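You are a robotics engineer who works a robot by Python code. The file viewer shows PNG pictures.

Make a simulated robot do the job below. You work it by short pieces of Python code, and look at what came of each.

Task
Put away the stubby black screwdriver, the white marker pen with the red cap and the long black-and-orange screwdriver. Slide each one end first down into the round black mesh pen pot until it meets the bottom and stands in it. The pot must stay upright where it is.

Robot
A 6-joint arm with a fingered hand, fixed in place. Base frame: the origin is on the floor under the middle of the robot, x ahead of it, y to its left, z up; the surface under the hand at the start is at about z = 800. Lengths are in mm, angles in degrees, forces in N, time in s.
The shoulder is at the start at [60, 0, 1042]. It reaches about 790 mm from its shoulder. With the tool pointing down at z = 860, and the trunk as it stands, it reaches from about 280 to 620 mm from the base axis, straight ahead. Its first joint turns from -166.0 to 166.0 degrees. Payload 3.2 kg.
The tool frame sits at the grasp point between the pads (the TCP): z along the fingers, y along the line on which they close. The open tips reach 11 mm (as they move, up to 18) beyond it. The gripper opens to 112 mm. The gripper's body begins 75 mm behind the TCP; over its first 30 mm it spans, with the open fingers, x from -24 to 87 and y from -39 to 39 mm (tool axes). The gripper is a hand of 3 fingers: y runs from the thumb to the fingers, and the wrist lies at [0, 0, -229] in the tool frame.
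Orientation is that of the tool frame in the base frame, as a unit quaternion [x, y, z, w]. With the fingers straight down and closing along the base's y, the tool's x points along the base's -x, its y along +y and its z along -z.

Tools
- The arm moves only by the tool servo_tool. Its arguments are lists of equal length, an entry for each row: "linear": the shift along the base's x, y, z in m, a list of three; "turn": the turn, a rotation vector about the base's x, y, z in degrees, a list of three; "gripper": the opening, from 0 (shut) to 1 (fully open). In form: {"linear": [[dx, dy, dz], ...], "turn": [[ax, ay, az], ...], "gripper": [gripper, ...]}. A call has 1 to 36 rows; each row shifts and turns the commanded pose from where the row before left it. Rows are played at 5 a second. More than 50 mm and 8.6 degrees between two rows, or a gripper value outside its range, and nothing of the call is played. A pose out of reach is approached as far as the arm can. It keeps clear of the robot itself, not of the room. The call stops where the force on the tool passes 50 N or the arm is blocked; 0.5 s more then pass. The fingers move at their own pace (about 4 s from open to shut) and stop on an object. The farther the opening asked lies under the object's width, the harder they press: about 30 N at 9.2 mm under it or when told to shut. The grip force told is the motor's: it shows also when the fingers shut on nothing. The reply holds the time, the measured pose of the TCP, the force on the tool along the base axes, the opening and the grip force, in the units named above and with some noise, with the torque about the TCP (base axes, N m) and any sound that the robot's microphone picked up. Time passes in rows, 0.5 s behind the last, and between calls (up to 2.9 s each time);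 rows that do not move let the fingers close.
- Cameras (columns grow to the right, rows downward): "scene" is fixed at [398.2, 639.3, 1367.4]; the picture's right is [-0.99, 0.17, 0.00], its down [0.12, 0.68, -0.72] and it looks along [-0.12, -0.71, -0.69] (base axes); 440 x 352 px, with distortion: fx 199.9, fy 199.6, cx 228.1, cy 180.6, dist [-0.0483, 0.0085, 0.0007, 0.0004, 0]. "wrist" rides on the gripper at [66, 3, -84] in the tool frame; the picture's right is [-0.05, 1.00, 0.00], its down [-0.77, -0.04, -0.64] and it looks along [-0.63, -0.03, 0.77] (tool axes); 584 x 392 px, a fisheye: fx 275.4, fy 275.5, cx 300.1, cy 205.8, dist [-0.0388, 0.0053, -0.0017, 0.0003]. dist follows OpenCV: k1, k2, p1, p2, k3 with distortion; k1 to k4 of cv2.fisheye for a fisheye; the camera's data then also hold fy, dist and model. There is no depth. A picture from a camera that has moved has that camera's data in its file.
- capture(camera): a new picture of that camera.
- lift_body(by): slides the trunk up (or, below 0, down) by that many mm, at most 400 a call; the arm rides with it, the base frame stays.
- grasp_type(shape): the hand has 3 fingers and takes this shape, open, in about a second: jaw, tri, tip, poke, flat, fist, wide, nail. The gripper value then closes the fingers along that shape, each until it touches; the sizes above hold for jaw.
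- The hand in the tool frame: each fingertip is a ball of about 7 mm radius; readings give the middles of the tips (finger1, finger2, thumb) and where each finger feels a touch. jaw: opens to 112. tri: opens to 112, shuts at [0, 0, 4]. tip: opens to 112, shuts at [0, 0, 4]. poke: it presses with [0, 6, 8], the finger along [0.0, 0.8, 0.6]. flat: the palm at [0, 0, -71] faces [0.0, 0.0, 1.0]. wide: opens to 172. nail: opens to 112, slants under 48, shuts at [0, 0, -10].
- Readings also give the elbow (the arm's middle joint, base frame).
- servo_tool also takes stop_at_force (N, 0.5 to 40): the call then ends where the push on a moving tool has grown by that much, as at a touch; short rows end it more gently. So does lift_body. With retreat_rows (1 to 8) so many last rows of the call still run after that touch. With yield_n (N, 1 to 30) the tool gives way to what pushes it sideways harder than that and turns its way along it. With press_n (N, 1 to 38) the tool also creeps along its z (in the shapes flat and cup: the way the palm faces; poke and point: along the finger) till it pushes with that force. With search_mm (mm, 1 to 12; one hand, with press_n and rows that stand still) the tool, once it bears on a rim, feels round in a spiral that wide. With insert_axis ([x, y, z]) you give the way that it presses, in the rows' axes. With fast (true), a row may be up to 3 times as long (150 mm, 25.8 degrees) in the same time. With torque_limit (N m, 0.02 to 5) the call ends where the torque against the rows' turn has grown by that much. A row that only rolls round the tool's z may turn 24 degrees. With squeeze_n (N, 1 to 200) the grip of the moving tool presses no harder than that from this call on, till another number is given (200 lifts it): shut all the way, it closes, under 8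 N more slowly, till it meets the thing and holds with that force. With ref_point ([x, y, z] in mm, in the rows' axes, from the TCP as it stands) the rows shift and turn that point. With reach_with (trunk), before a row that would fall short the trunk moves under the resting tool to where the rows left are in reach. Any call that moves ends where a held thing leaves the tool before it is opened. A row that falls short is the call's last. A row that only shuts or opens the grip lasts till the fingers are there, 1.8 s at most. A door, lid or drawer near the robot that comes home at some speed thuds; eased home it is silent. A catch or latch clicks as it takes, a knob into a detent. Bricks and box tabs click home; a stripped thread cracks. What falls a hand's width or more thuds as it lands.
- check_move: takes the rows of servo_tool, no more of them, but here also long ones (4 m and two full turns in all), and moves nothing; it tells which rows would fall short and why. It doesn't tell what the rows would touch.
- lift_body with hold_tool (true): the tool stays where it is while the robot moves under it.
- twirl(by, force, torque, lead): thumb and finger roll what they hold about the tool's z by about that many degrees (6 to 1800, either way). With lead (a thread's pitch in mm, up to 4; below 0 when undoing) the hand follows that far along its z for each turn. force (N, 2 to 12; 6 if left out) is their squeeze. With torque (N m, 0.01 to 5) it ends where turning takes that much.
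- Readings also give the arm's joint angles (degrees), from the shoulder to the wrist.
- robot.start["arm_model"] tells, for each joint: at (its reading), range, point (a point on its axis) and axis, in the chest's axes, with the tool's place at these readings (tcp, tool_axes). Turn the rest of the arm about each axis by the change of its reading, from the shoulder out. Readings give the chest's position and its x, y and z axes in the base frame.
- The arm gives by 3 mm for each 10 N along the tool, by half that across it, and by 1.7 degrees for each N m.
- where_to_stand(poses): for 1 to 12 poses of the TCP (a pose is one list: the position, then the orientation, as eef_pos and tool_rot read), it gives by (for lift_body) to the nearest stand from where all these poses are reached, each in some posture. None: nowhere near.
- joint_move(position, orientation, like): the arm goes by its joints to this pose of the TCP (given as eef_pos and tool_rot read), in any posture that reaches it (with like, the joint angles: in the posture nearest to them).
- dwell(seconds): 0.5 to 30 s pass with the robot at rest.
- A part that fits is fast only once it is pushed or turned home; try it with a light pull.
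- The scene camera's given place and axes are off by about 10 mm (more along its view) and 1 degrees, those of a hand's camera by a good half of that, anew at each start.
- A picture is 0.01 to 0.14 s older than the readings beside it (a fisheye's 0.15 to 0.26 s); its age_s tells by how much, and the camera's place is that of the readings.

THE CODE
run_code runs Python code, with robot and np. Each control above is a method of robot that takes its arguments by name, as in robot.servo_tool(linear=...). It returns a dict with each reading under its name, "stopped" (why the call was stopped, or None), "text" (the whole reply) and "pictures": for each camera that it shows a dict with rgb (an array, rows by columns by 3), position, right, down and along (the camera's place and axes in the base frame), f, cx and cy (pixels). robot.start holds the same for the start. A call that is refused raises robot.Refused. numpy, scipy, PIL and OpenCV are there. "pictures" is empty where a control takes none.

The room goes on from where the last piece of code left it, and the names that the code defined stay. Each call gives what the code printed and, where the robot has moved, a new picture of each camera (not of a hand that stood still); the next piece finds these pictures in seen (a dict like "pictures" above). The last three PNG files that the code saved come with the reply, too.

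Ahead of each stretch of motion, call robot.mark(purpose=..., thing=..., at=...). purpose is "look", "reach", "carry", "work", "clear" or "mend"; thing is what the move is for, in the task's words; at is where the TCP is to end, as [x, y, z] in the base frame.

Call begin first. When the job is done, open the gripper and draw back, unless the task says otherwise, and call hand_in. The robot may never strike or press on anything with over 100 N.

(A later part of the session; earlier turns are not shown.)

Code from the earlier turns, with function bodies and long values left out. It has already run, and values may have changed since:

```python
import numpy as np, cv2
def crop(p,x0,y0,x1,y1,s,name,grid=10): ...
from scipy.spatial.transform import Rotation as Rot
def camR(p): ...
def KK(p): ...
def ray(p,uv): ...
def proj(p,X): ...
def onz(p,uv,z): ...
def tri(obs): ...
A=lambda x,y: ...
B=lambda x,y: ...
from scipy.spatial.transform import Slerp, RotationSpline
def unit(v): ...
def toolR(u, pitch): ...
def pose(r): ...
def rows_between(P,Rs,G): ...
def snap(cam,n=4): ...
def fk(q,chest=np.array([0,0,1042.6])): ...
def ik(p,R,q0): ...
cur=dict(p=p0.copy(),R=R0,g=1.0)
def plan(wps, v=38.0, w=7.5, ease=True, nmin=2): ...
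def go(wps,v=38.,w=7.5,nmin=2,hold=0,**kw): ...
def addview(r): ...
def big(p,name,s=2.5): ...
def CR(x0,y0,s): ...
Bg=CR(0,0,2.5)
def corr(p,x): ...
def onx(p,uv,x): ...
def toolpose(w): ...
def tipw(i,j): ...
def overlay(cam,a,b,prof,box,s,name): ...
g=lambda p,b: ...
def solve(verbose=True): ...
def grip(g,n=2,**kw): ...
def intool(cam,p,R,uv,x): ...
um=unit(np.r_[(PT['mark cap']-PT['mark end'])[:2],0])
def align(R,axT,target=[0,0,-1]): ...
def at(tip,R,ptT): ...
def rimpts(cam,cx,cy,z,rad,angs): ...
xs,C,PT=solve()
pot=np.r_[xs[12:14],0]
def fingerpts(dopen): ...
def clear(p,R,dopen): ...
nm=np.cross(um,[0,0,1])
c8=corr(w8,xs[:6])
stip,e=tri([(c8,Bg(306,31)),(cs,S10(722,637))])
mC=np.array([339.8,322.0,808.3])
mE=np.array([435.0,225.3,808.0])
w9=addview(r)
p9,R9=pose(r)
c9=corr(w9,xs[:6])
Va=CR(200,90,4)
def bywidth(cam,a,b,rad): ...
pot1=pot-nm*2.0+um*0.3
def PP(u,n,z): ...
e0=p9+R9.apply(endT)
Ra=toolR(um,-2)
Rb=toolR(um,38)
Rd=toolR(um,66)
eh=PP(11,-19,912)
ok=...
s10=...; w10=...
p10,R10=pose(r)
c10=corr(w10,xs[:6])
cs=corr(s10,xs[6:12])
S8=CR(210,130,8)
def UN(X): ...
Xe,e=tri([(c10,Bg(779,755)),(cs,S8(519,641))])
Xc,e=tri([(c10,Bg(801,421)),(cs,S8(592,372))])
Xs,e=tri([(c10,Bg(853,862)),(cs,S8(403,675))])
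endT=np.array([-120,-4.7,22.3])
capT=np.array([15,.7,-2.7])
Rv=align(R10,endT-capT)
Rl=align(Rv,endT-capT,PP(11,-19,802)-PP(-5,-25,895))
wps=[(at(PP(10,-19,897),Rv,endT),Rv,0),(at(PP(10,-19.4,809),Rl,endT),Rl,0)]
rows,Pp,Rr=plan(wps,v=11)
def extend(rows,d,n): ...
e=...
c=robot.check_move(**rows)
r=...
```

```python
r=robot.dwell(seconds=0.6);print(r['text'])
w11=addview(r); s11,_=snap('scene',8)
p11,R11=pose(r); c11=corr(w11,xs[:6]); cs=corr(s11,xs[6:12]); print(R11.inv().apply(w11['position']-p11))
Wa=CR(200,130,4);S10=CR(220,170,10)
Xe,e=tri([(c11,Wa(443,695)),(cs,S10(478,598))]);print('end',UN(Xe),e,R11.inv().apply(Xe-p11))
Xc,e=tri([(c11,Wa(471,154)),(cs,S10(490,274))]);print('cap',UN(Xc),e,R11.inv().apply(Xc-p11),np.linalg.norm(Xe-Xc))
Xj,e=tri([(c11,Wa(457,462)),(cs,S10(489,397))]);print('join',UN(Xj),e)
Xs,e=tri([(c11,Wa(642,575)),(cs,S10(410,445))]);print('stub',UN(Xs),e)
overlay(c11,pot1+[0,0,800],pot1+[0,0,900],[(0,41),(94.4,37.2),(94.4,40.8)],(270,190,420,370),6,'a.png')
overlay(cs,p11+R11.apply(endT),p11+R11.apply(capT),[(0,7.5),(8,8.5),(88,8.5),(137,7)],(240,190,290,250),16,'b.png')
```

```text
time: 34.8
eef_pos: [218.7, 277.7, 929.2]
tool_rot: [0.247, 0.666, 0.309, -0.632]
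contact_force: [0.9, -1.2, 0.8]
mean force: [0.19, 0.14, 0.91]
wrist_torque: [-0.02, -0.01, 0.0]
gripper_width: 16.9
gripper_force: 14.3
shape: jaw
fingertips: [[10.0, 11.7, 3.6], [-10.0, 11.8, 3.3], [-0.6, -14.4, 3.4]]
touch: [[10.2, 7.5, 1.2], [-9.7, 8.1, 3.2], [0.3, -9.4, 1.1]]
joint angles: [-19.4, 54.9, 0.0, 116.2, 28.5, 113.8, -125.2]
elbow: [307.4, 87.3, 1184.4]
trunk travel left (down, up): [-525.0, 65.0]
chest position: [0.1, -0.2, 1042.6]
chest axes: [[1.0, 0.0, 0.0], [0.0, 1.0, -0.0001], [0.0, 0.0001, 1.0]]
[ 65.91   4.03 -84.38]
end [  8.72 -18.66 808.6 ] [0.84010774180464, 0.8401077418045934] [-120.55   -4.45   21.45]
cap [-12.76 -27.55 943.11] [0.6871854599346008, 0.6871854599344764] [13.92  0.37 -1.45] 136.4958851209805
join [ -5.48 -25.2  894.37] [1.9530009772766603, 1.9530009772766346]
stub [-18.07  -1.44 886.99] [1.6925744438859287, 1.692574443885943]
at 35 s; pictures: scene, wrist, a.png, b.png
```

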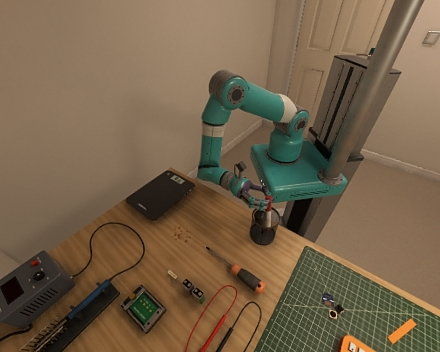

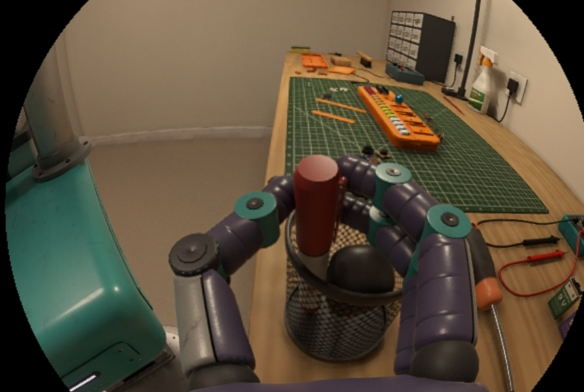

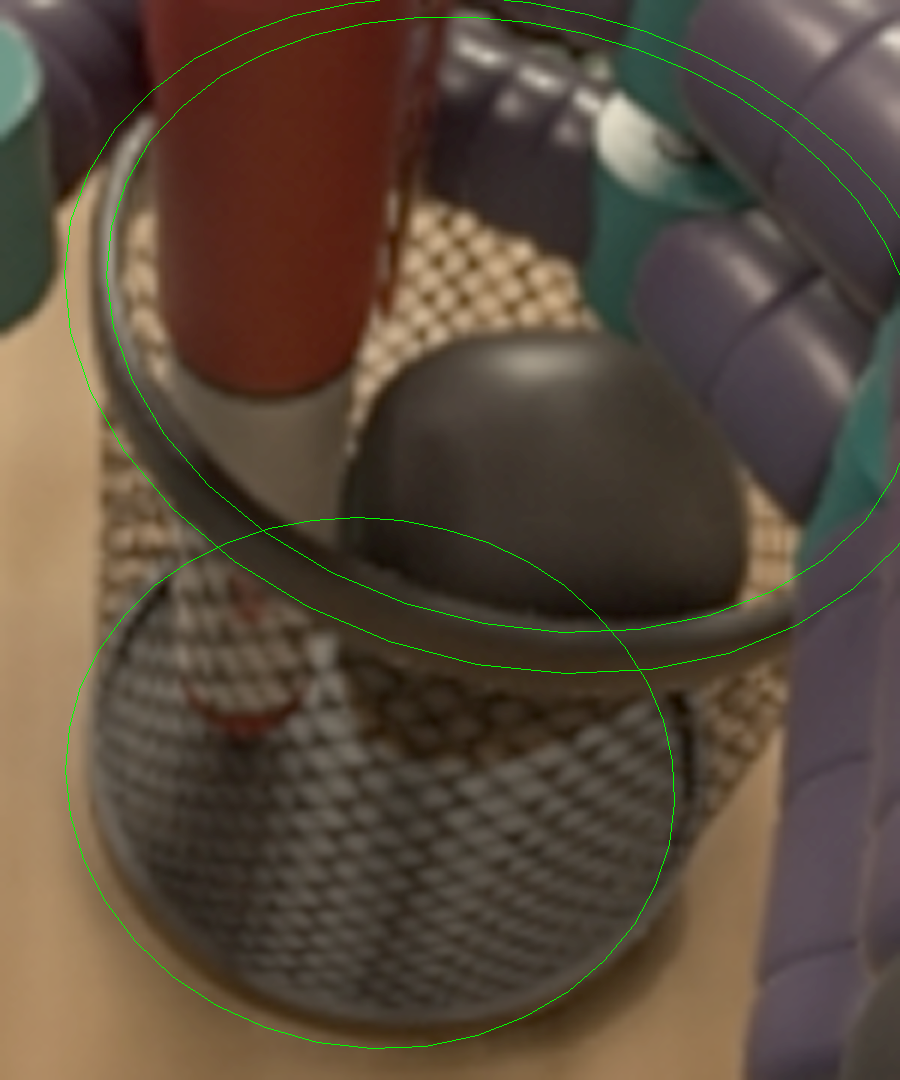

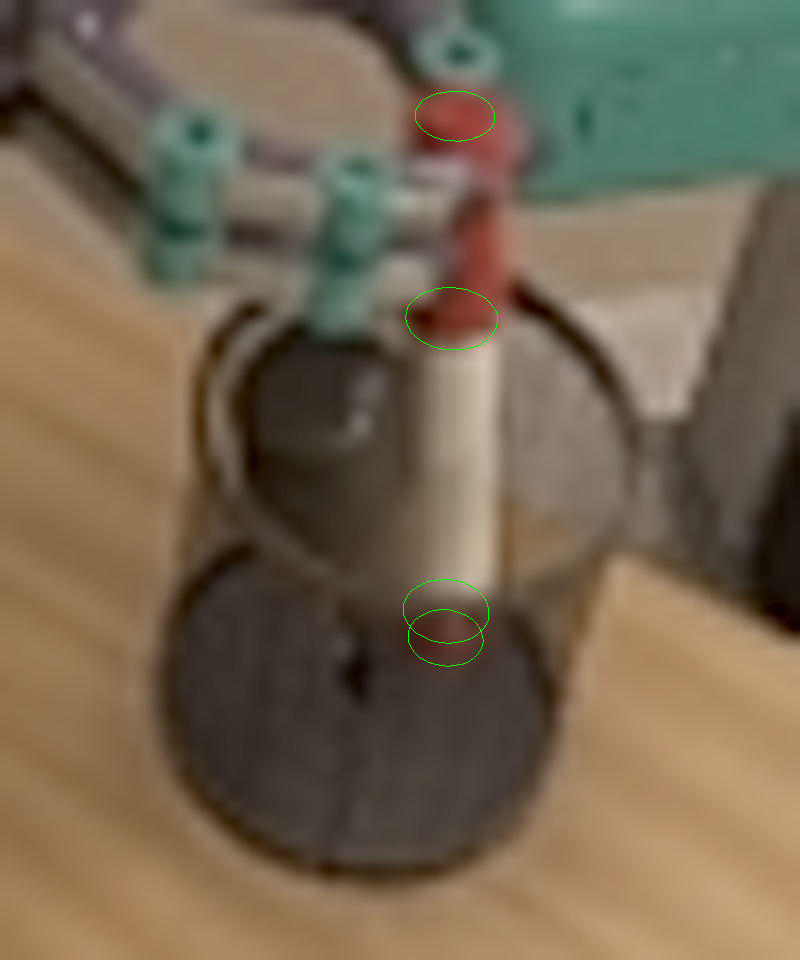

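```python
dax=unit(R11.apply(endT-capT))
robot.mark(purpose='carry',thing='white marker pen with the red cap',at=(p11+dax*3).round().tolist())
r=robot.servo_tool(linear=[(dax*0.001).tolist()]*7,turn=[[0,0,0]]*7,gripper=[0]*7,stop_at_force=3);print(r['text'])
cur['p'],cur['R']=pose(r); print(UN(cur['p']+cur['R'].apply(endT)))
w12=addview(r); crop(w12,200,130,460,380,4,'a.png'); s12,_=snap('scene',4); crop(s12,220,170,310,255,10,'b.png')
```

```text
time: 36.1
eef_pos: [218.0, 278.0, 927.2]
tool_rot: [0.246, 0.667, 0.309, -0.632]
contact_force: [-1.3, 0.2, 0.2]
wrist_torque: [-0.01, 0.01, -0.01]
gripper_width: 16.0
gripper_force: 13.7
shape: jaw
fingertips: [[10.3, 12.8, 3.4], [-9.6, 13.7, 4.2], [-0.6, -14.4, 3.4]]
touch: [[9.9, 8.6, 1.6], [-9.5, 8.5, 2.6], [0.2, -9.2, 2.5]]
joint angles: [-19.5, 55.0, 0.0, 116.3, 28.7, 113.6, -125.3]
elbow: [305.4, 87.8, 1183.6]
joints allow a turn about the tool's z of: [290.0, -40.0]
trunk travel left (down, up): [-525.0, 65.0]
chest position: [0.1, -0.1, 1042.6]
chest axes: [[1.0, 0.0, 0.0], [0.0, 1.0, -0.0002], [0.0, 0.0002, 1.0]]
stopped in row 4: the force on the tool changed by as much as was asked; the commanded pose now lies on the row's line, as far along as the tool got
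[ 10.19 -19.06 807.11]
at 36 s; pictures: scene, wrist, a.png, b.png
```

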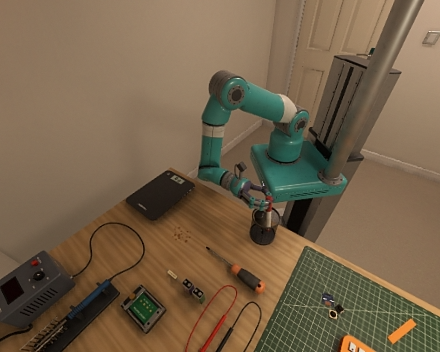

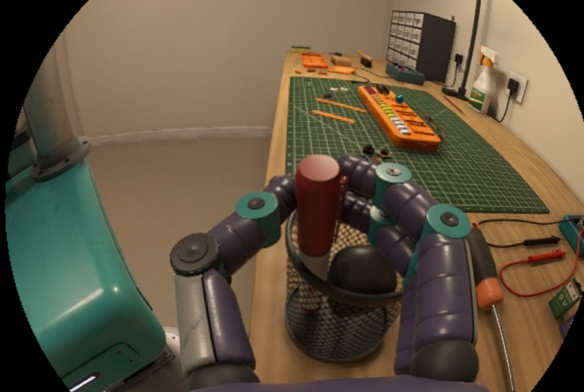

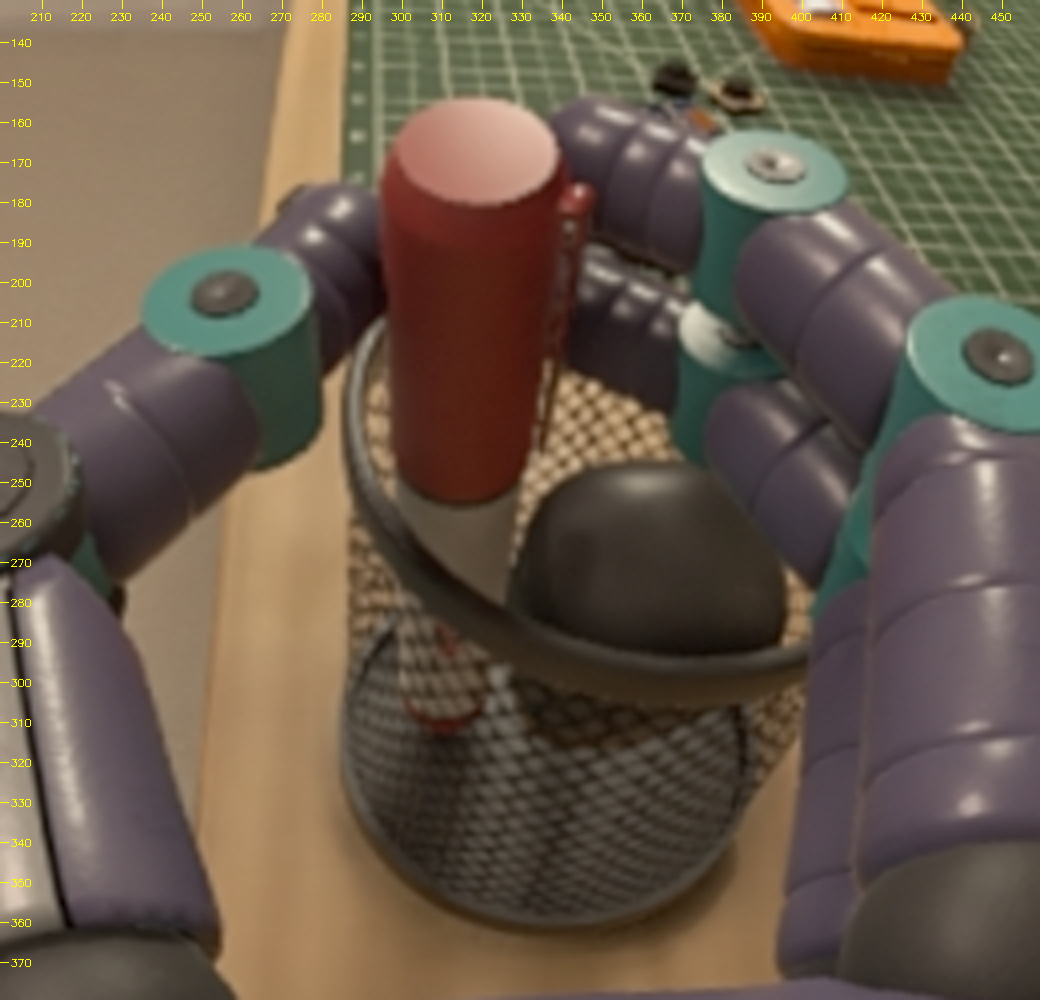

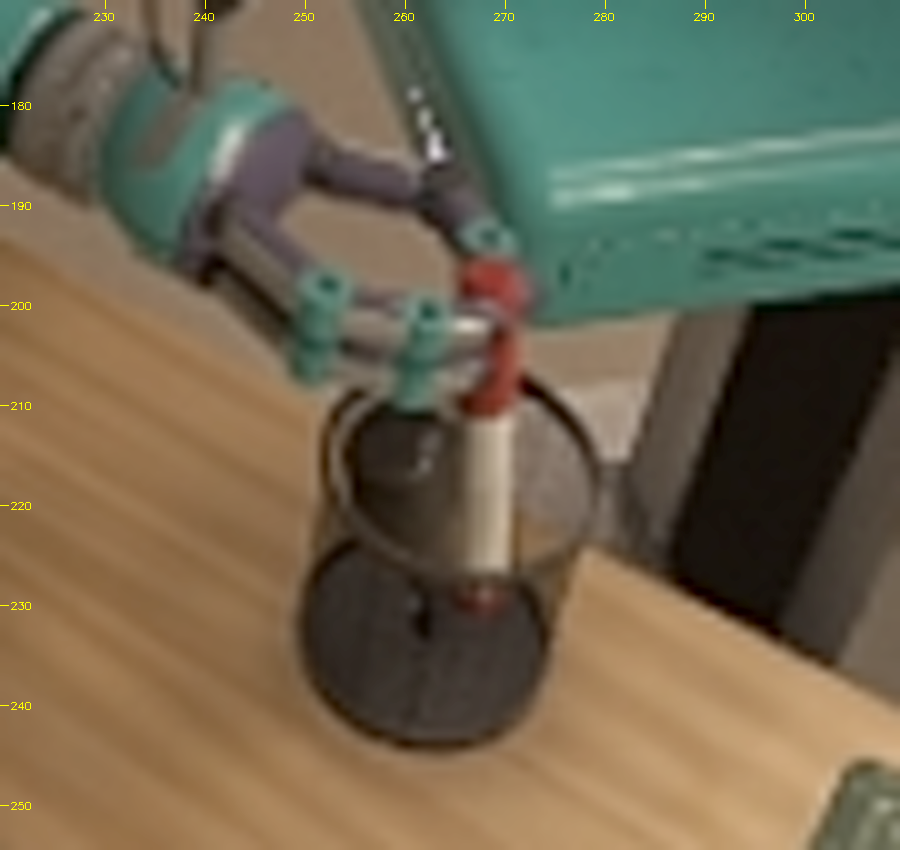

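```python
lT=PT['long tip'].copy(); lB=PT['long butt'].copy(); lB[2]=818
ul=unit(np.r_[(lB-lT)[:2],0]); dl=unit(lB-lT); Ll=np.linalg.norm(lB-lT)
RL=toolR(ul,-20); pl=lT+dl*163-RL.apply([0,0,4]); print(pl,Ll)
up=cur['p']-dax*50
robot.mark(purpose='clear',thing='white marker pen with the red cap',at=up.round().tolist())
r=grip(0.34,1)
r=go([(up,cur['R'],0.45)],v=22)
w13=addview(r); crop(w13,240,190,440,390,5,'c.png')
if not r['stopped'] and 'touch' not in r['text']:
    robot.mark(purpose='reach',thing='long black-and-orange screwdriver',at=pl.round().tolist())
    r=go([([275,370,975],toolR(ul,35),0.5),(pl+[0,0,48],RL,0.5)],v=32,hold=2)
    w14=addview(r); big(w14,'a.png'); s14,_=snap('scene',6); crop(s14,220,170,310,255,10,'b.png')
```

```text
[303.55 445.53 818.91] 204.3095908678393
time: 37.3
eef_pos: [217.9, 277.9, 927.2]
tool_rot: [0.247, 0.667, 0.309, -0.632]
contact_force: [-0.4, -0.9, -0.9]
mean force: [-0.13, 0.31, -0.14]
wrist_torque: [-0.04, -0.02, 0.02]
gripper_width: 38.8
gripper_force: 0.1
shape: jaw
fingertips: [[9.8, 25.1, 3.9], [-9.3, 24.9, 3.3], [-0.6, -25.6, 3.0]]
joint angles: [-19.5, 55.0, 0.0, 116.3, 28.7, 113.6, -125.3]
elbow: [305.4, 87.8, 1183.6]
joints allow a turn about the tool's z of: [290.0, -40.0]
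trunk travel left (down, up): [-525.0, 65.0]
chest position: [0.1, -0.2, 1042.6]
chest axes: [[1.0, 0.0, 0.0], [0.0, 1.0, -0.0001], [0.0, 0.0001, 1.0]]
3 rows; time: 38.4
eef_pos: [222.6, 269.6, 978.7]
tool_rot: [0.248, 0.667, 0.309, -0.631]
contact_force: [-0.2, 0.6, -0.8]
wrist_torque: [0.0, -0.02, -0.03]
gripper_width: 49.7
gripper_force: 0.0
shape: jaw
fingertips: [[9.7, 30.7, 4.3], [-9.4, 32.2, 4.8], [0.2, -31.9, 3.8]]
joint angles: [-17.9, 45.9, 0.0, 119.2, 25.3, 117.8, -121.9]
elbow: [284.4, 73.8, 1222.6]
joints allow a turn about the tool's z of: [290.0, -50.0]
trunk travel left (down, up): [-525.0, 65.0]
chest position: [0.0, -0.2, 1042.6]
chest axes: [[1.0, 0.0, 0.0001], [0.0, 1.0, 0.0], [-0.0001, 0.0, 1.0]]
17 rows; time: 41.8
eef_pos: [303.5, 445.6, 869.6]
tool_rot: [0.403, 0.898, -0.072, 0.159]
contact_force: [-0.2, 0.6, 0.2]
mean force: [-0.11, -0.06, -0.04]
wrist_torque: [0.02, 0.0, -0.01]
gripper_width: 54.9
gripper_force: 0.1
shape: jaw
fingertips: [[10.3, 33.2, 5.8], [-10.4, 33.2, 5.5], [-0.3, -34.5, 4.0]]
joint angles: [-69.2, 64.5, 0.0, 45.0, -47.4, 96.8, 2.7]
elbow: [160.1, 263.2, 1140.1]
joints allow a turn about the tool's z of: [170.0, -170.0]
trunk travel left (down, up): [-525.0, 65.0]
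chest position: [0.1, -0.1, 1042.6]
chest axes: [[1.0, 0.0, -0.0001], [0.0, 1.0, -0.0001], [0.0001, 0.0001, 1.0]]
at 42 s; pictures: scene, wrist, c.png, a.png, b.png
```

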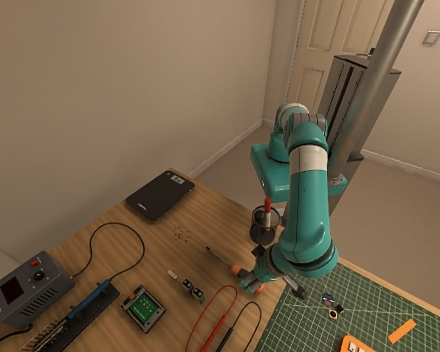

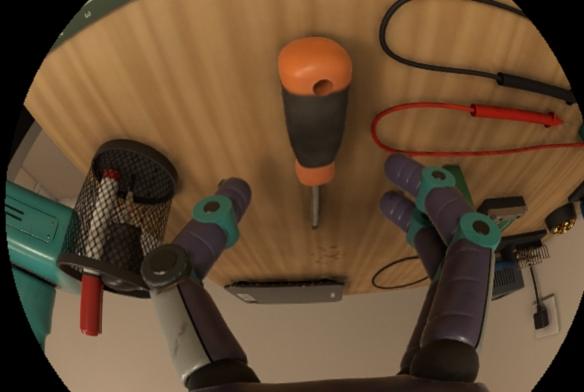

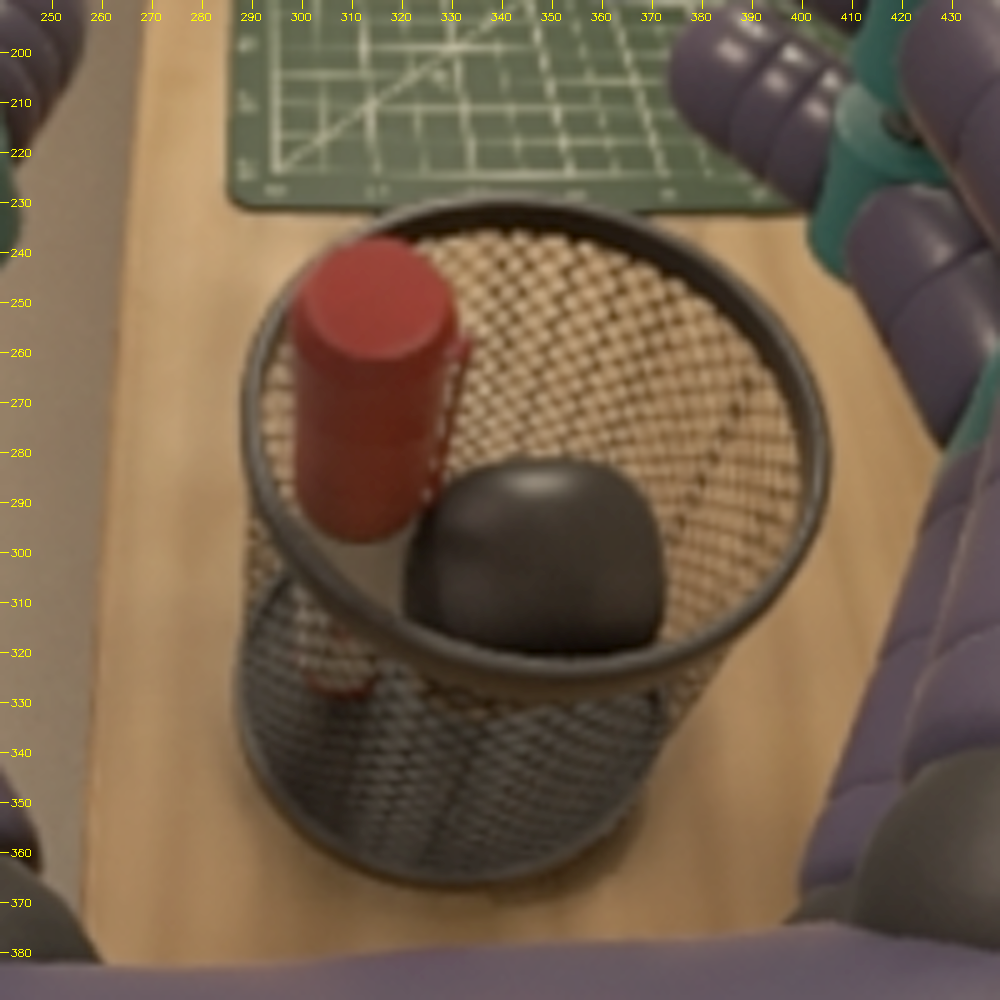

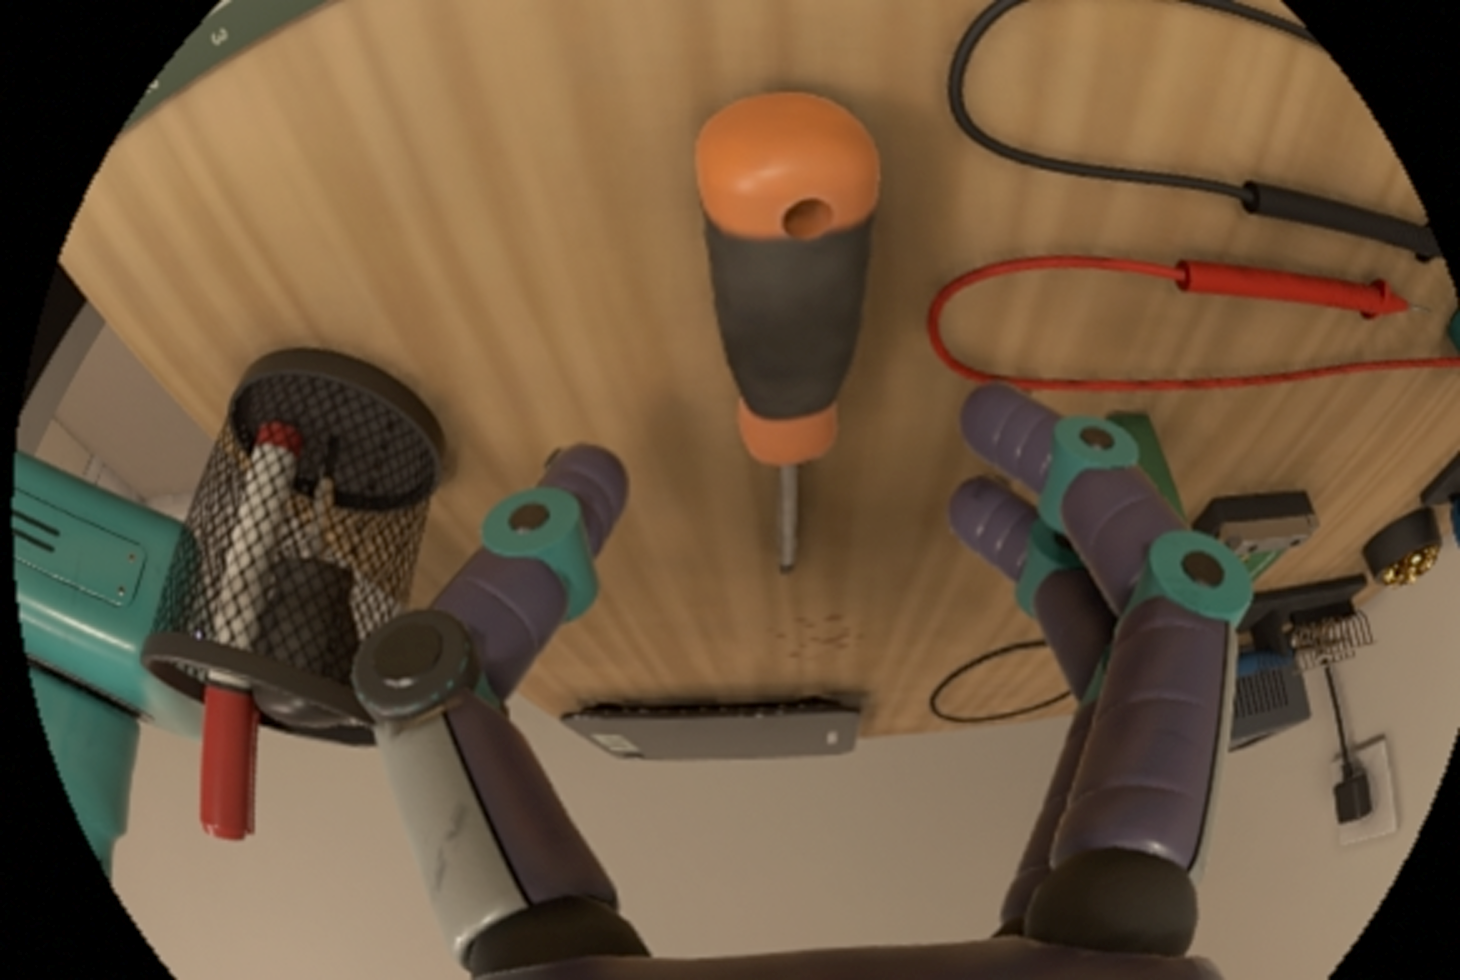

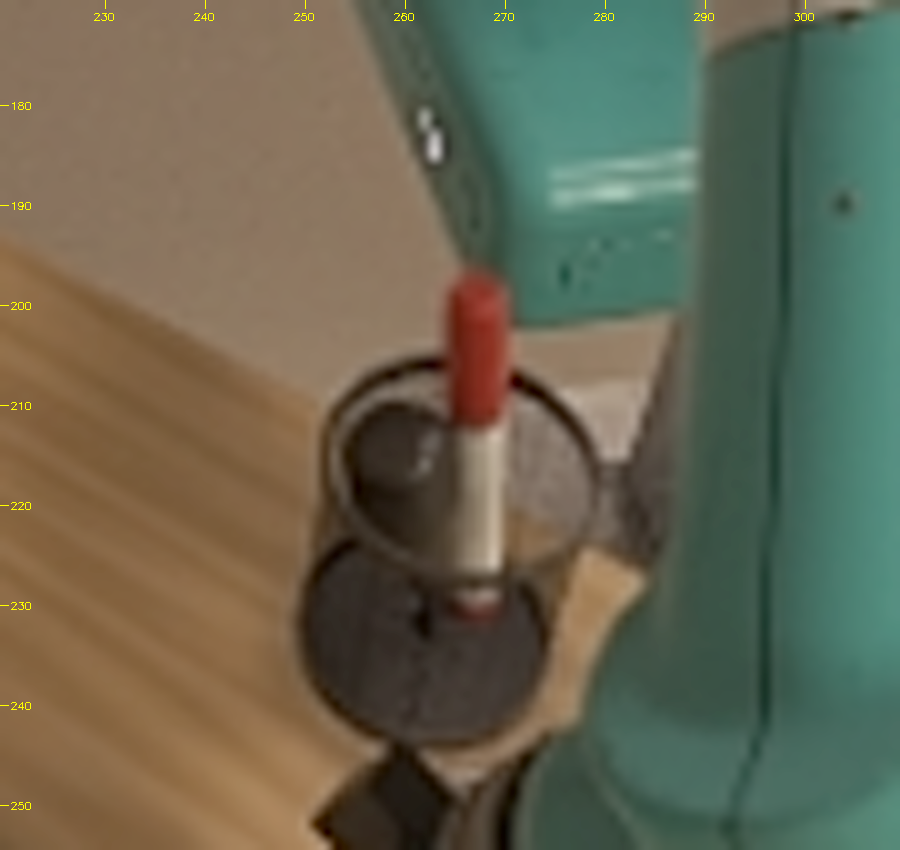

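```python
p14,R14=pose(r); c14=corr(w14,xs[:6]); cs=corr(s14,xs[6:12]); c13=corr(w13,xs[:6]); print(R14.inv().apply(w14['position']-p14))
nl=np.cross(ul,[0,0,1])
def LN(X): return np.array([(X-lT)@ul,(X-lT)@nl,X[2]])
for a,b in [((696,165),(880,168)),((712,290),(865,290)),((724,350),(855,350)),((741,400),(836,400)),((740,428),(838,428))]:
    a=onz(c14,Bg(*a),815);b=onz(c14,Bg(*b),815);print(LN((a+b)/2),np.linalg.norm(a-b))
print('tip',LN(onz(c14,Bg(786,569),803.9)),'hole',LN(onz(c14,Bg(807,218),830.9)),LN(PT['hole']),'lead',LN(onz(c14,Bg(930,325),802)))
Ya=CR(240,190,5)
mb,e=tri([(c14,Bg(281,433)),(cs,S10(476,604)),(c13,Ya(338,668))]);print('m bottom',UN(mb),e)
mt,e=tri([(c14,Bg(226,835)),(cs,S10(478,290)),(c13,Ya(377,298))]);print('m top',UN(mt),e)
st,e=tri([(c14,Bg(333,436)),(cs,S10(425,638)),(c8,Bg(306,31))]);print('s tip',UN(st),e)
sb,e=tri([(cs,S10(400,445)),(c13,Ya(535,575)),(c10,Bg(853,862))]);print('s top',UN(sb),e)
overlay(c14,lT,lB,[(0,3),(103,11),(110,12.5),(127,12),(150,15.5),(186,15.5),(196,15),(204,8)],(260,25,370,240),5,'a.png')
overlay(c14,pot1+[0,0,800],pot1+[0,0,900],[(0,41),(94.4,40.8)],(45,125,195,345),5,'b.png')
overlay(C['s'],lT,lB,[(0,3),(103,11),(110,12.5),(127,12),(150,15.5),(186,15.5),(196,15),(204,8)],(200,240,275,300),12,'c.png')
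```

```text
[ 65.74   4.31 -82.01]
[190.71   2.83 815.  ] 33.83022161036845
[159.2    2.51 815.  ] 32.70861575594163
[140.35   2.58 815.  ] 30.62729577729617
[121.92   2.2  815.  ] 24.155830506258813
[110.22   2.3  815.  ] 26.270781730773106
tip [  1.33   1.43 803.9 ] hole [189.06   4.94 830.9 ] [190.89   2.84 830.87] lead [135.26  39.16 802.  ]
m bottom [  7.27 -19.83 803.66] [1.4762586706293377, 1.6029622749549464, 0.5290359002050469]
m top [-15.25 -25.65 937.24] [2.107737408227412, 1.0320590007420511, 1.2159430032705811]
s tip [  0.63   1.89 804.12] [0.8081444609207002, 1.2826851006218132, 0.5507712278147519]
s top [-18.85  -1.49 886.85] [0.6729456968448277, 0.5306308457497373, 1.168278612575659]
at 42 s; pictures: a.png, b.png, c.png
```

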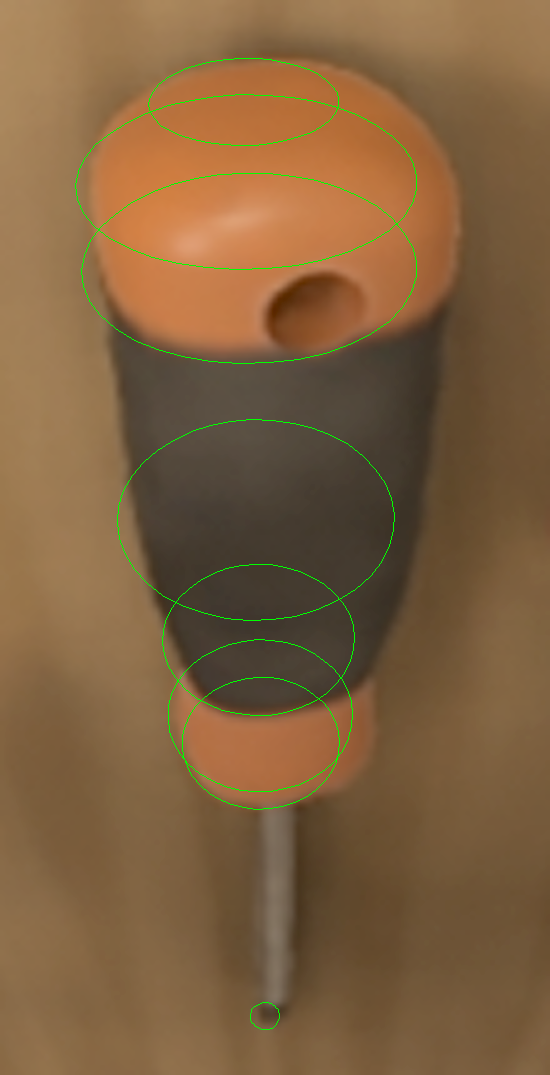

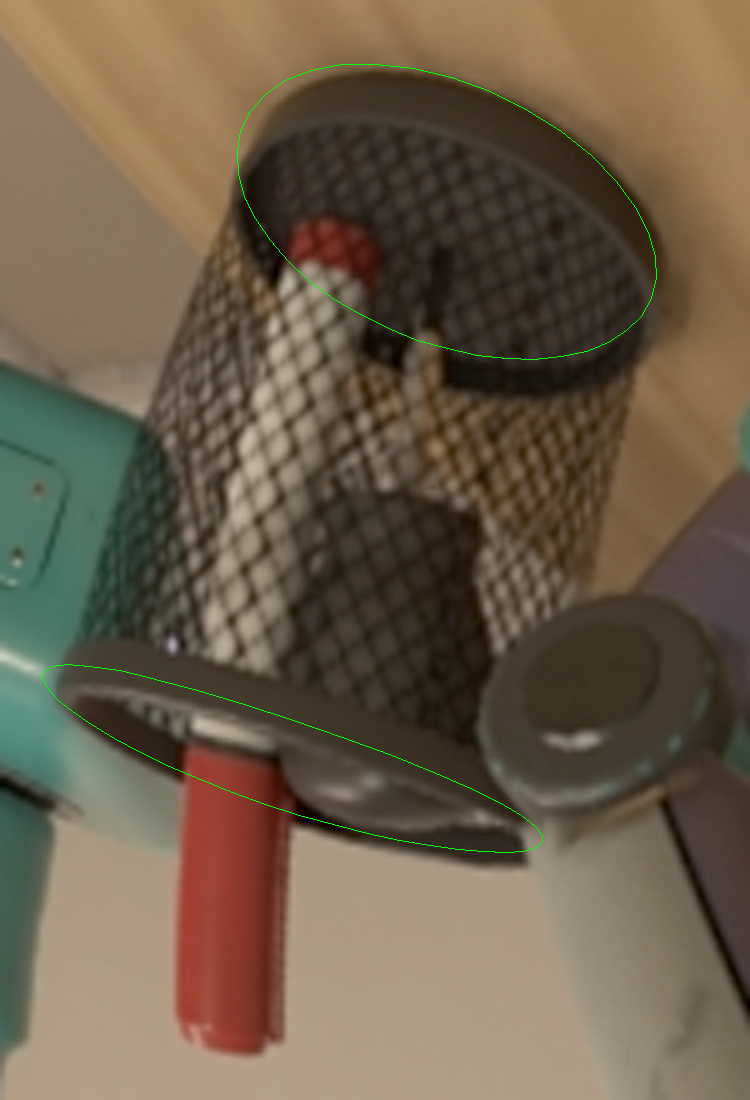

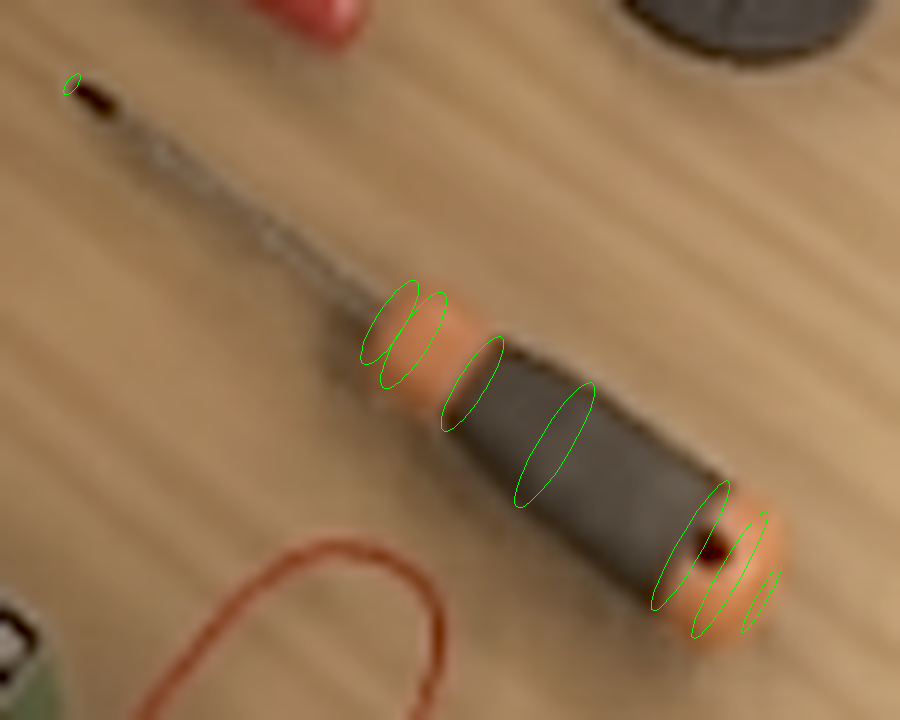

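```python
lT=lT+nl*1.4; lB=lB+nl*2.8; lB[2]=817; dl=unit(lB-lT)
pl=lT+dl*163-RL.apply([0,0,4.8]); print(pl)
cur['p']=p14
robot.mark(purpose='reach',thing='long black-and-orange screwdriver',at=pl.round().tolist())
r=go([(pl,RL,0.42)],v=12,stop_at_force=6)
if not r['stopped']: r=grip(0,2,squeeze_n=22)
w15=addview(r); crop(w15,200,60,440,330,4,'a.png')
p15,R15=pose(r); c15=corr(w15,xs[:6])
ltT=R15.inv().apply(lT-p15); lbT=R15.inv().apply(lB-p15); print(ltT,lbT)
lprof=[(0,2),(10,3),(102,3),(103,11),(110,13),(127,12),(140,15.3),(160,16.4),(190,16.9),(204,8)]
overlay(c15,lT,lB,lprof,(250,60,390,330),4,'b.png')
# pot coordinates (u,n,z)
sA=np.array([0.3,0.8,803.]);sB=np.array([-18.8,-1.5,886.9]);sD=unit(sB-sA)
mA=np.array([8,-19.5,803.7]);mB=np.array([-15,-26.5,937.5]);mD=unit(mB-mA)
def surf_stub():
    out=[];e1=unit(np.cross([0,1,0],sD));e2=np.cross(sD,e1)
    for t in np.arange(0,92,1.5):
        a=np.interp(t,[0,44.5,45,52,64,84,92],[3,3,13,12,16,17,10]);th=np.linspace(0,2*np.pi,48,endpoint=False)
        pw=2/3. if t>45 else 1; c=np.sign(np.cos(th))*np.abs(np.cos(th))**pw; s=np.sign(np.sin(th))*np.abs(np.sin(th))**pw
        for k in ([1,.75,.5,.25] if t>=45 else [1]): out.append(sA+sD*t+k*(np.outer(c*a*(.9 if t>45 else 1),e1)+np.outer(s*a,e2)))
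    return np.vstack(out)
SS=surf_stub(); MM=mA+np.outer(np.arange(0,136,2.),mD)
def lclear(T,D):
    def dist(Q):
        s=(Q-T)@D; d=np.linalg.norm(Q-T-np.outer(np.clip(s,0,204),D),axis=1); return (d-np.interp(s,*zip(*lprof))).min()
    th=np.linspace(0,2*np.pi,180)
    return dist(SS),dist(MM)-8.5,dist(np.c_[37.2*np.cos(th),37.2*np.sin(th),np.full(180,895.5)])
from scipy.optimize import brentq
def line(at_,az,rt=34.5,gap=0):
    T=np.array([rt*np.cos(np.radians(at_)),rt*np.sin(np.radians(at_)),803.5])
    Df=lambda t:np.array([np.sin(t)*np.cos(np.radians(az)),np.sin(t)*np.sin(np.radians(az)),np.cos(t)])
    t=brentq(lambda t:lclear(T,Df(t))[2]-gap,np.radians(18),np.radians(36)); return T,Df(t),np.degrees(t)
for at_ in [90,100,110,120,130]:
    for off in [0,5,10,15]:
        T,D,t=line(at_,at_-180+off); print(at_,off,round(t,1),np.array(lclear(T,D)))
```

```text
[305.21 447.45 818.86]
6 rows; time: 44.4
eef_pos: [306.7, 448.9, 815.2]
tool_rot: [0.403, 0.898, -0.071, 0.159]
contact_force: [0.0, 0.0, -0.4]
wrist_torque: [0.02, -0.01, 0.05]
gripper_width: 47.1
gripper_force: 0.1
shape: jaw
fingertips: [[10.1, 30.9, 4.7], [-9.7, 31.4, 5.1], [-0.2, -31.3, 4.5]]
joint angles: [-69.2, 70.6, 0.0, 43.8, -45.2, 90.6, 6.8]
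elbow: [164.0, 270.2, 1108.1]
joints allow a turn about the tool's z of: [160.0, -180.0]
trunk travel left (down, up): [-525.0, 65.0]
chest position: [0.0, -0.1, 1042.6]
chest axes: [[1.0, 0.0, 0.0001], [0.0, 1.0, -0.0002], [-0.0001, 0.0002, 1.0]]
time: 45.9
eef_pos: [306.8, 448.7, 815.2]
tool_rot: [0.403, 0.898, -0.072, 0.158]
contact_force: [-1.1, 0.1, -0.6]
mean force: [-0.09, -0.21, 0.01]
wrist_torque: [0.02, 0.04, 0.0]
gripper_width: 26.6
gripper_force: 22.3
shape: jaw
fingertips: [[10.2, 19.2, 3.8], [-11.1, 20.5, 4.2], [0.4, -21.4, 3.3]]
touch: [[10.0, 15.4, 3.5], [-10.8, 16.1, 4.2], [-1.2, -16.7, 4.0]]
joint angles: [-69.1, 70.6, 0.0, 43.9, -45.1, 90.5, 6.8]
elbow: [164.8, 268.5, 1106.5]
joints allow a turn about the tool's z of: [160.0, -180.0]
trunk travel left (down, up): [-525.0, 65.0]
chest position: [0.1, -0.1, 1042.6]
chest axes: [[1.0, 0.0, 0.0], [0.0, 1.0, -0.0002], [0.0, 0.0002, 1.0]]
[-150.4    -2.81   66.81] [ 36.63  -1.81 -15.25]
90 0 31.7 [ -2.94 -13.43   0.  ]
90 5 31.6 [-1.77 -8.28  0.  ]
90 10 31.2 [ 0.62 -3.12  0.  ]
90 15 30.5 [3.14 1.9  0.  ]
100 0 31.7 [-2.97 -9.17  0.  ]
100 5 31.6 [-2.51 -4.07  0.  ]
100 10 31.2 [-0.18  1.04 -0.  ]
100 15 30.5 [2.33 6.   0.  ]
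110 0 31.7 [-2.54 -4.91  0.  ]
110 5 31.6 [-2.73  0.12  0.  ]
110 10 31.2 [-1.04  5.04 -0.  ]
110 15 30.5 [1.37 9.83 0.  ]
120 0 31.7 [-2.63 -0.86  0.  ]
120 5 31.6 [-2.42  4.02  0.  ]
120 10 31.2 [-1.94  8.87  0.  ]
120 15 30.5 [ 0.19 13.52  0.  ]
130 0 31.7 [-2.63  3.25  0.  ]
130 5 31.6 [-2.81  7.93  0.  ]
130 10 31.2 [-2.73 12.65  0.  ]
130 15 30.5 [-1.16 17.09  0.  ]
at 46 s; pictures: scene, wrist, a.png, b.png
```

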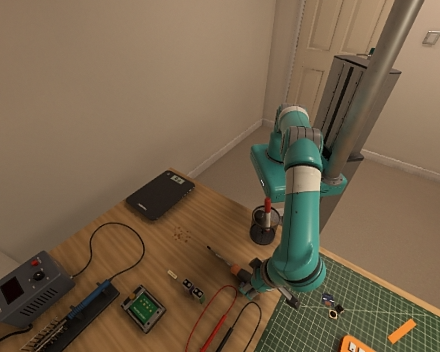

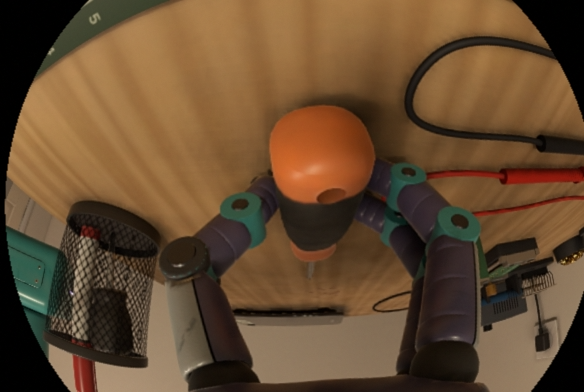

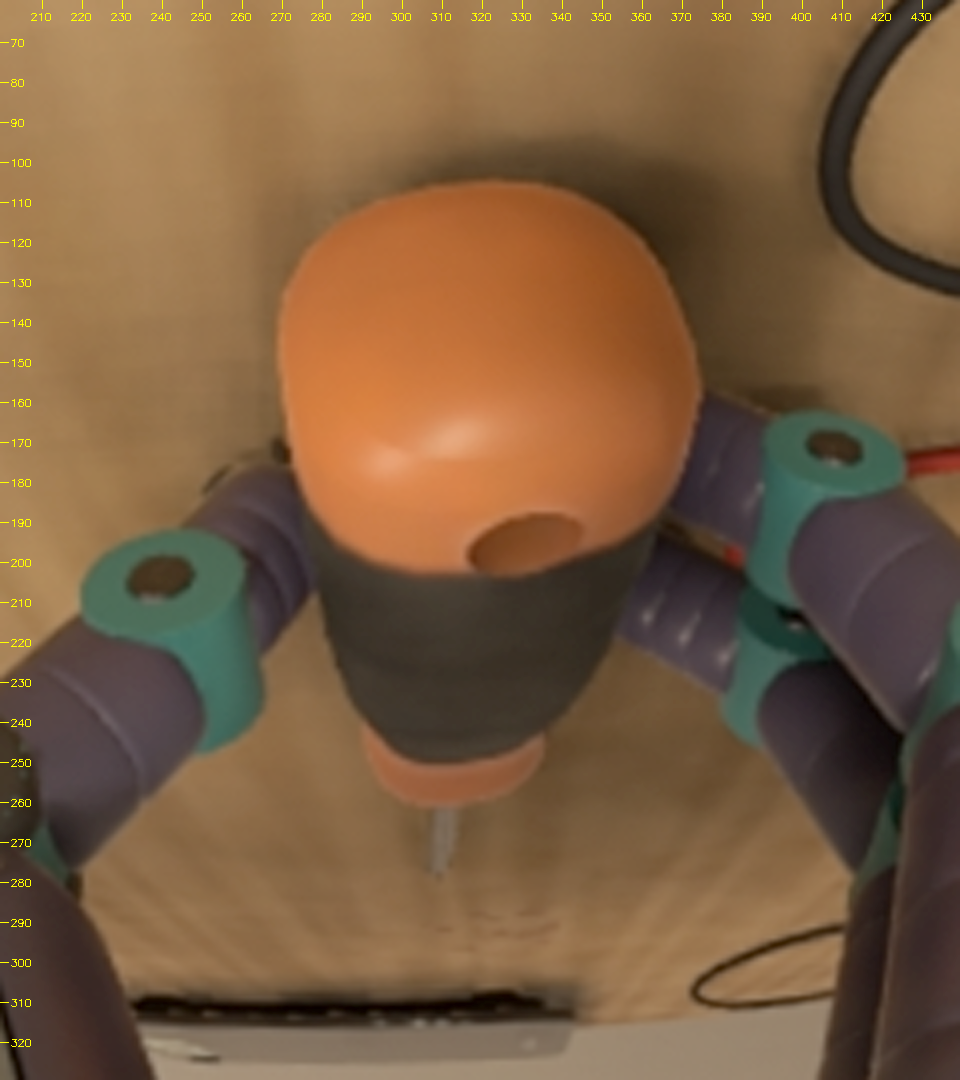

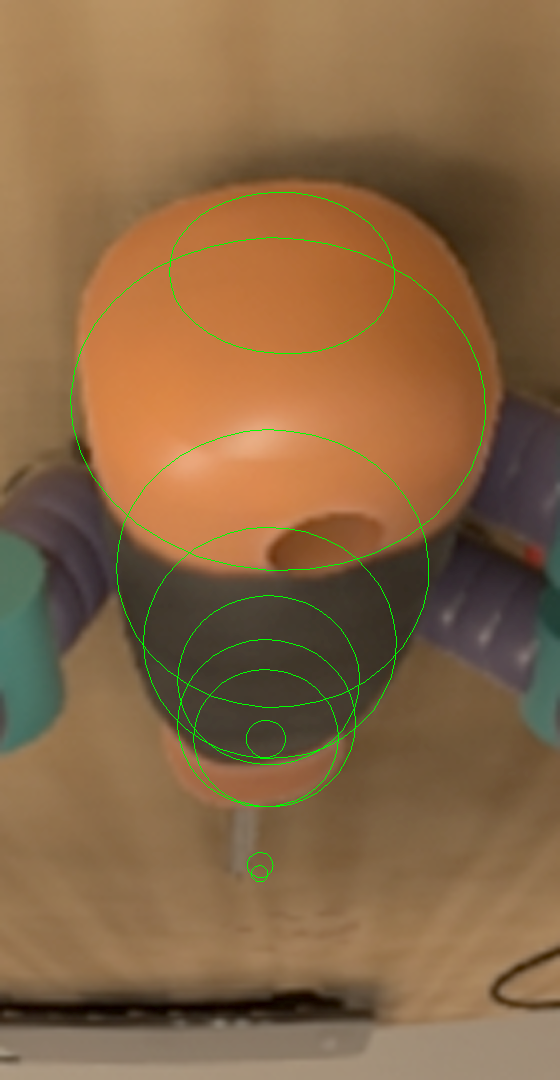

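```python
ltT=np.array([-150.4,-7,66.8]);lbT=np.array([36.6,-1,-15.])
T,D,t=line(103,103-180+18,rt=33,gap=1.5);print(T,D,t,lclear(T,D))
Tw=PP(*T); Dw=um*D[0]+nm*D[1]+[0,0,D[2]]
def handpts(op):
    h=op/2+7; out=[]
    for x in(10,-10):
        ch=np.array([[x,h,4],[x,32+(h-20.5)*.74,-12],[x,40+(h-20.5)*.42,-39],[x,27,-80]])
        out+=[np.linspace(ch[i],ch[i+1],8) for i in range(3)]
    ch=np.array([[0,-h,4],[0,-28-(h-21)*.74,-15],[0,-42-(h-21)*.4,-41],[0,-27,-80]]); out+=[np.linspace(ch[i],ch[i+1],8) for i in range(3)]
    return np.vstack(out)
for hd in [(-.7,.7),(-.9,.43),(-1,.1),(-.97,-.23)]:
    Rf=align(toolR(hd,35),lbT-ltT,Dw); pf=at(Tw,Rf,ltT)
    H=np.array([UN(a) for a in pf+Rf.apply(handpts(50))])
    q=ik(pf,Rf,np.array([-35,25,0,105,10,70,-40.])); qh=ik(pf+Dw*125,Rf,q)
    print(hd,pf,'turn',round(np.degrees((Rf*R15.inv()).magnitude())),'marker gap',round(np.min(np.linalg.norm(H[:,None]-MM[None],axis=2))-18.5,1),'low',H[:,2].min().round(),q,qh)
```

```text
[ -7.42  32.15 803.5 ] [ 0.25 -0.41  0.88] 28.514675500094796 (np.float64(3.0550581892781983), np.float64(9.568144297051798), np.float64(1.5000000000000036))
(-0.7, 0.7) [183.1  304.43 949.31] turn 75 marker gap 32.6 low 934.0 [ -34.76   19.67    0.    134.09   52.04   66.55 -106.95] [-40.35  -6.59   0.   136.1   39.97  75.1  -82.68]
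(-0.9, 0.43) [182.69 305.01 949.17] turn 75 marker gap 24.4 low 937.0 [-39.91  23.43  -0.   119.79  29.18  73.9  -94.8 ] [-45.36   1.85  -0.   121.59  21.13  86.84 -80.78]
(-1, 0.1) [182.16 305.44 948.94] turn 78 marker gap 17.7 low 941.0 [-46.06  28.97   0.   105.86   9.68  85.98 -90.6 ] [-51.6   10.41   0.   107.58   4.03 100.74 -83.16]
(-0.97, -0.23) [181.59 305.67 948.66] turn 84 marker gap 13.6 low 940.0 [-52.33  35.14  -0.    93.3   -7.15  99.74 -92.57] [-58.01  18.51   0.    95.05 -12.35 115.82 -89.8 ]
at 46 s; pictures: none, as the robot has not moved
```

```python
Rf=align(toolR((-.9,.43),35),lbT-ltT,Dw)
th_=Tw+Dw*124; t0=p15+R15.apply(ltT)
sl=Slerp([0,1],Rot.concatenate([R15,Rf]))
wps=[(at(t0+[0,0,24],sl(.06),ltT),sl(.06),0),(at(t0*.55+th_*.45+[0,14,45],sl(.5),ltT),sl(.5),0),(at(t0*.2+th_*.8+[0,12,32],sl(.82),ltT),sl(.82),0),(at(th_,Rf,ltT),Rf,0)]
cur['p'],cur['R']=p15,R15
rows,Pp,Rr=plan(wps,v=32,w=7); ok=True
for a,b in zip(Pp,Rr):
    L=np.array([UN(x) for x in a+b.apply(np.linspace(ltT,lbT,30))]); dm=np.min(np.linalg.norm(L[:,None]-MM[None],axis=2))
    dp=np.min(np.hypot(np.maximum(np.hypot(L[:,0],L[:,1])-41,0),np.maximum(L[:,2]-896,0))); print(a,L[0],round(dm),round(dp)); ok&=dm>25 and dp>12
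if ok:
    robot.mark(purpose='carry',thing='long black-and-orange screwdriver',at=at(Tw,Rf,ltT).round().tolist())
    r=go(wps,v=32,w=7,hold=2)
    w16=addview(r); big(w16,'a.png'); s16,_=snap('scene',4); crop(s16,220,120,350,255,8,'b.png')
```

```text
[306.8 448.7 815.2] [-114.68  141.09  803.91] 170 109
[305.91 447.17 827.68] [-115.03  141.6   812.56] 169 108
[302.48 443.52 851.31] [-114.63  141.11  828.43] 167 104
[291.35 437.01 882.17] [-108.78  137.59  843.87] 158 95
[272.61 429.39 911.72] [-96.43 127.69 858.37] 144 79
[249.59 420.56 939.74] [-80.09 113.6  871.89] 128 63
[225.64 410.38 966.02] [-62.23  97.53 884.39] 111 50
[204.11 398.75 990.34] [-45.4   81.67 895.83] 96 40
[ 185.84  384.16 1015.12] [-29.15  66.68 906.8 ] 82 32
[ 168.12  365.05 1039.94] [-14.02  48.21 919.14] 68 25
[ 151.87  343.37 1055.36] [  0.06  27.85 924.09] 53 28
[ 137.82  319.81 1057.57] [ 12.72   6.5  918.04] 40 22
[ 129.14  301.08 1058.06] [ 19.88  -9.99 914.14] 34 18
[ 125.12  291.26 1058.12] [ 23.06 -18.59 912.46] 34 16
15 rows; time: 49.0
eef_pos: [123.4, 289.3, 1059.6]
tool_rot: [0.081, 0.921, 0.193, -0.329]
contact_force: [1.1, 0.1, -0.3]
mean force: [-0.53, -0.57, -1.25]
wrist_torque: [-0.04, 0.03, -0.02]
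gripper_width: 26.6
gripper_force: 21.7
shape: jaw
fingertips: [[10.2, 19.2, 3.8], [-11.1, 20.5, 4.2], [0.4, -21.4, 3.3]]
touch: [[10.0, 14.6, 3.4], [-10.1, 15.5, 3.9], [0.2, -16.3, 4.1]]
joint angles: [-45.2, 1.2, 0.0, 122.2, 21.4, 86.7, -81.1]
elbow: [87.8, 26.1, 1334.8]
joints allow a turn about the tool's z of: [250.0, -90.0]
trunk travel left (down, up): [-525.0, 65.0]
chest position: [0.0, -0.2, 1042.6]
chest axes: [[1.0, 0.0, 0.0001], [0.0, 1.0, -0.0001], [-0.0001, 0.0001, 1.0]]
at 49 s; pictures: scene, wrist, a.png, b.png
```

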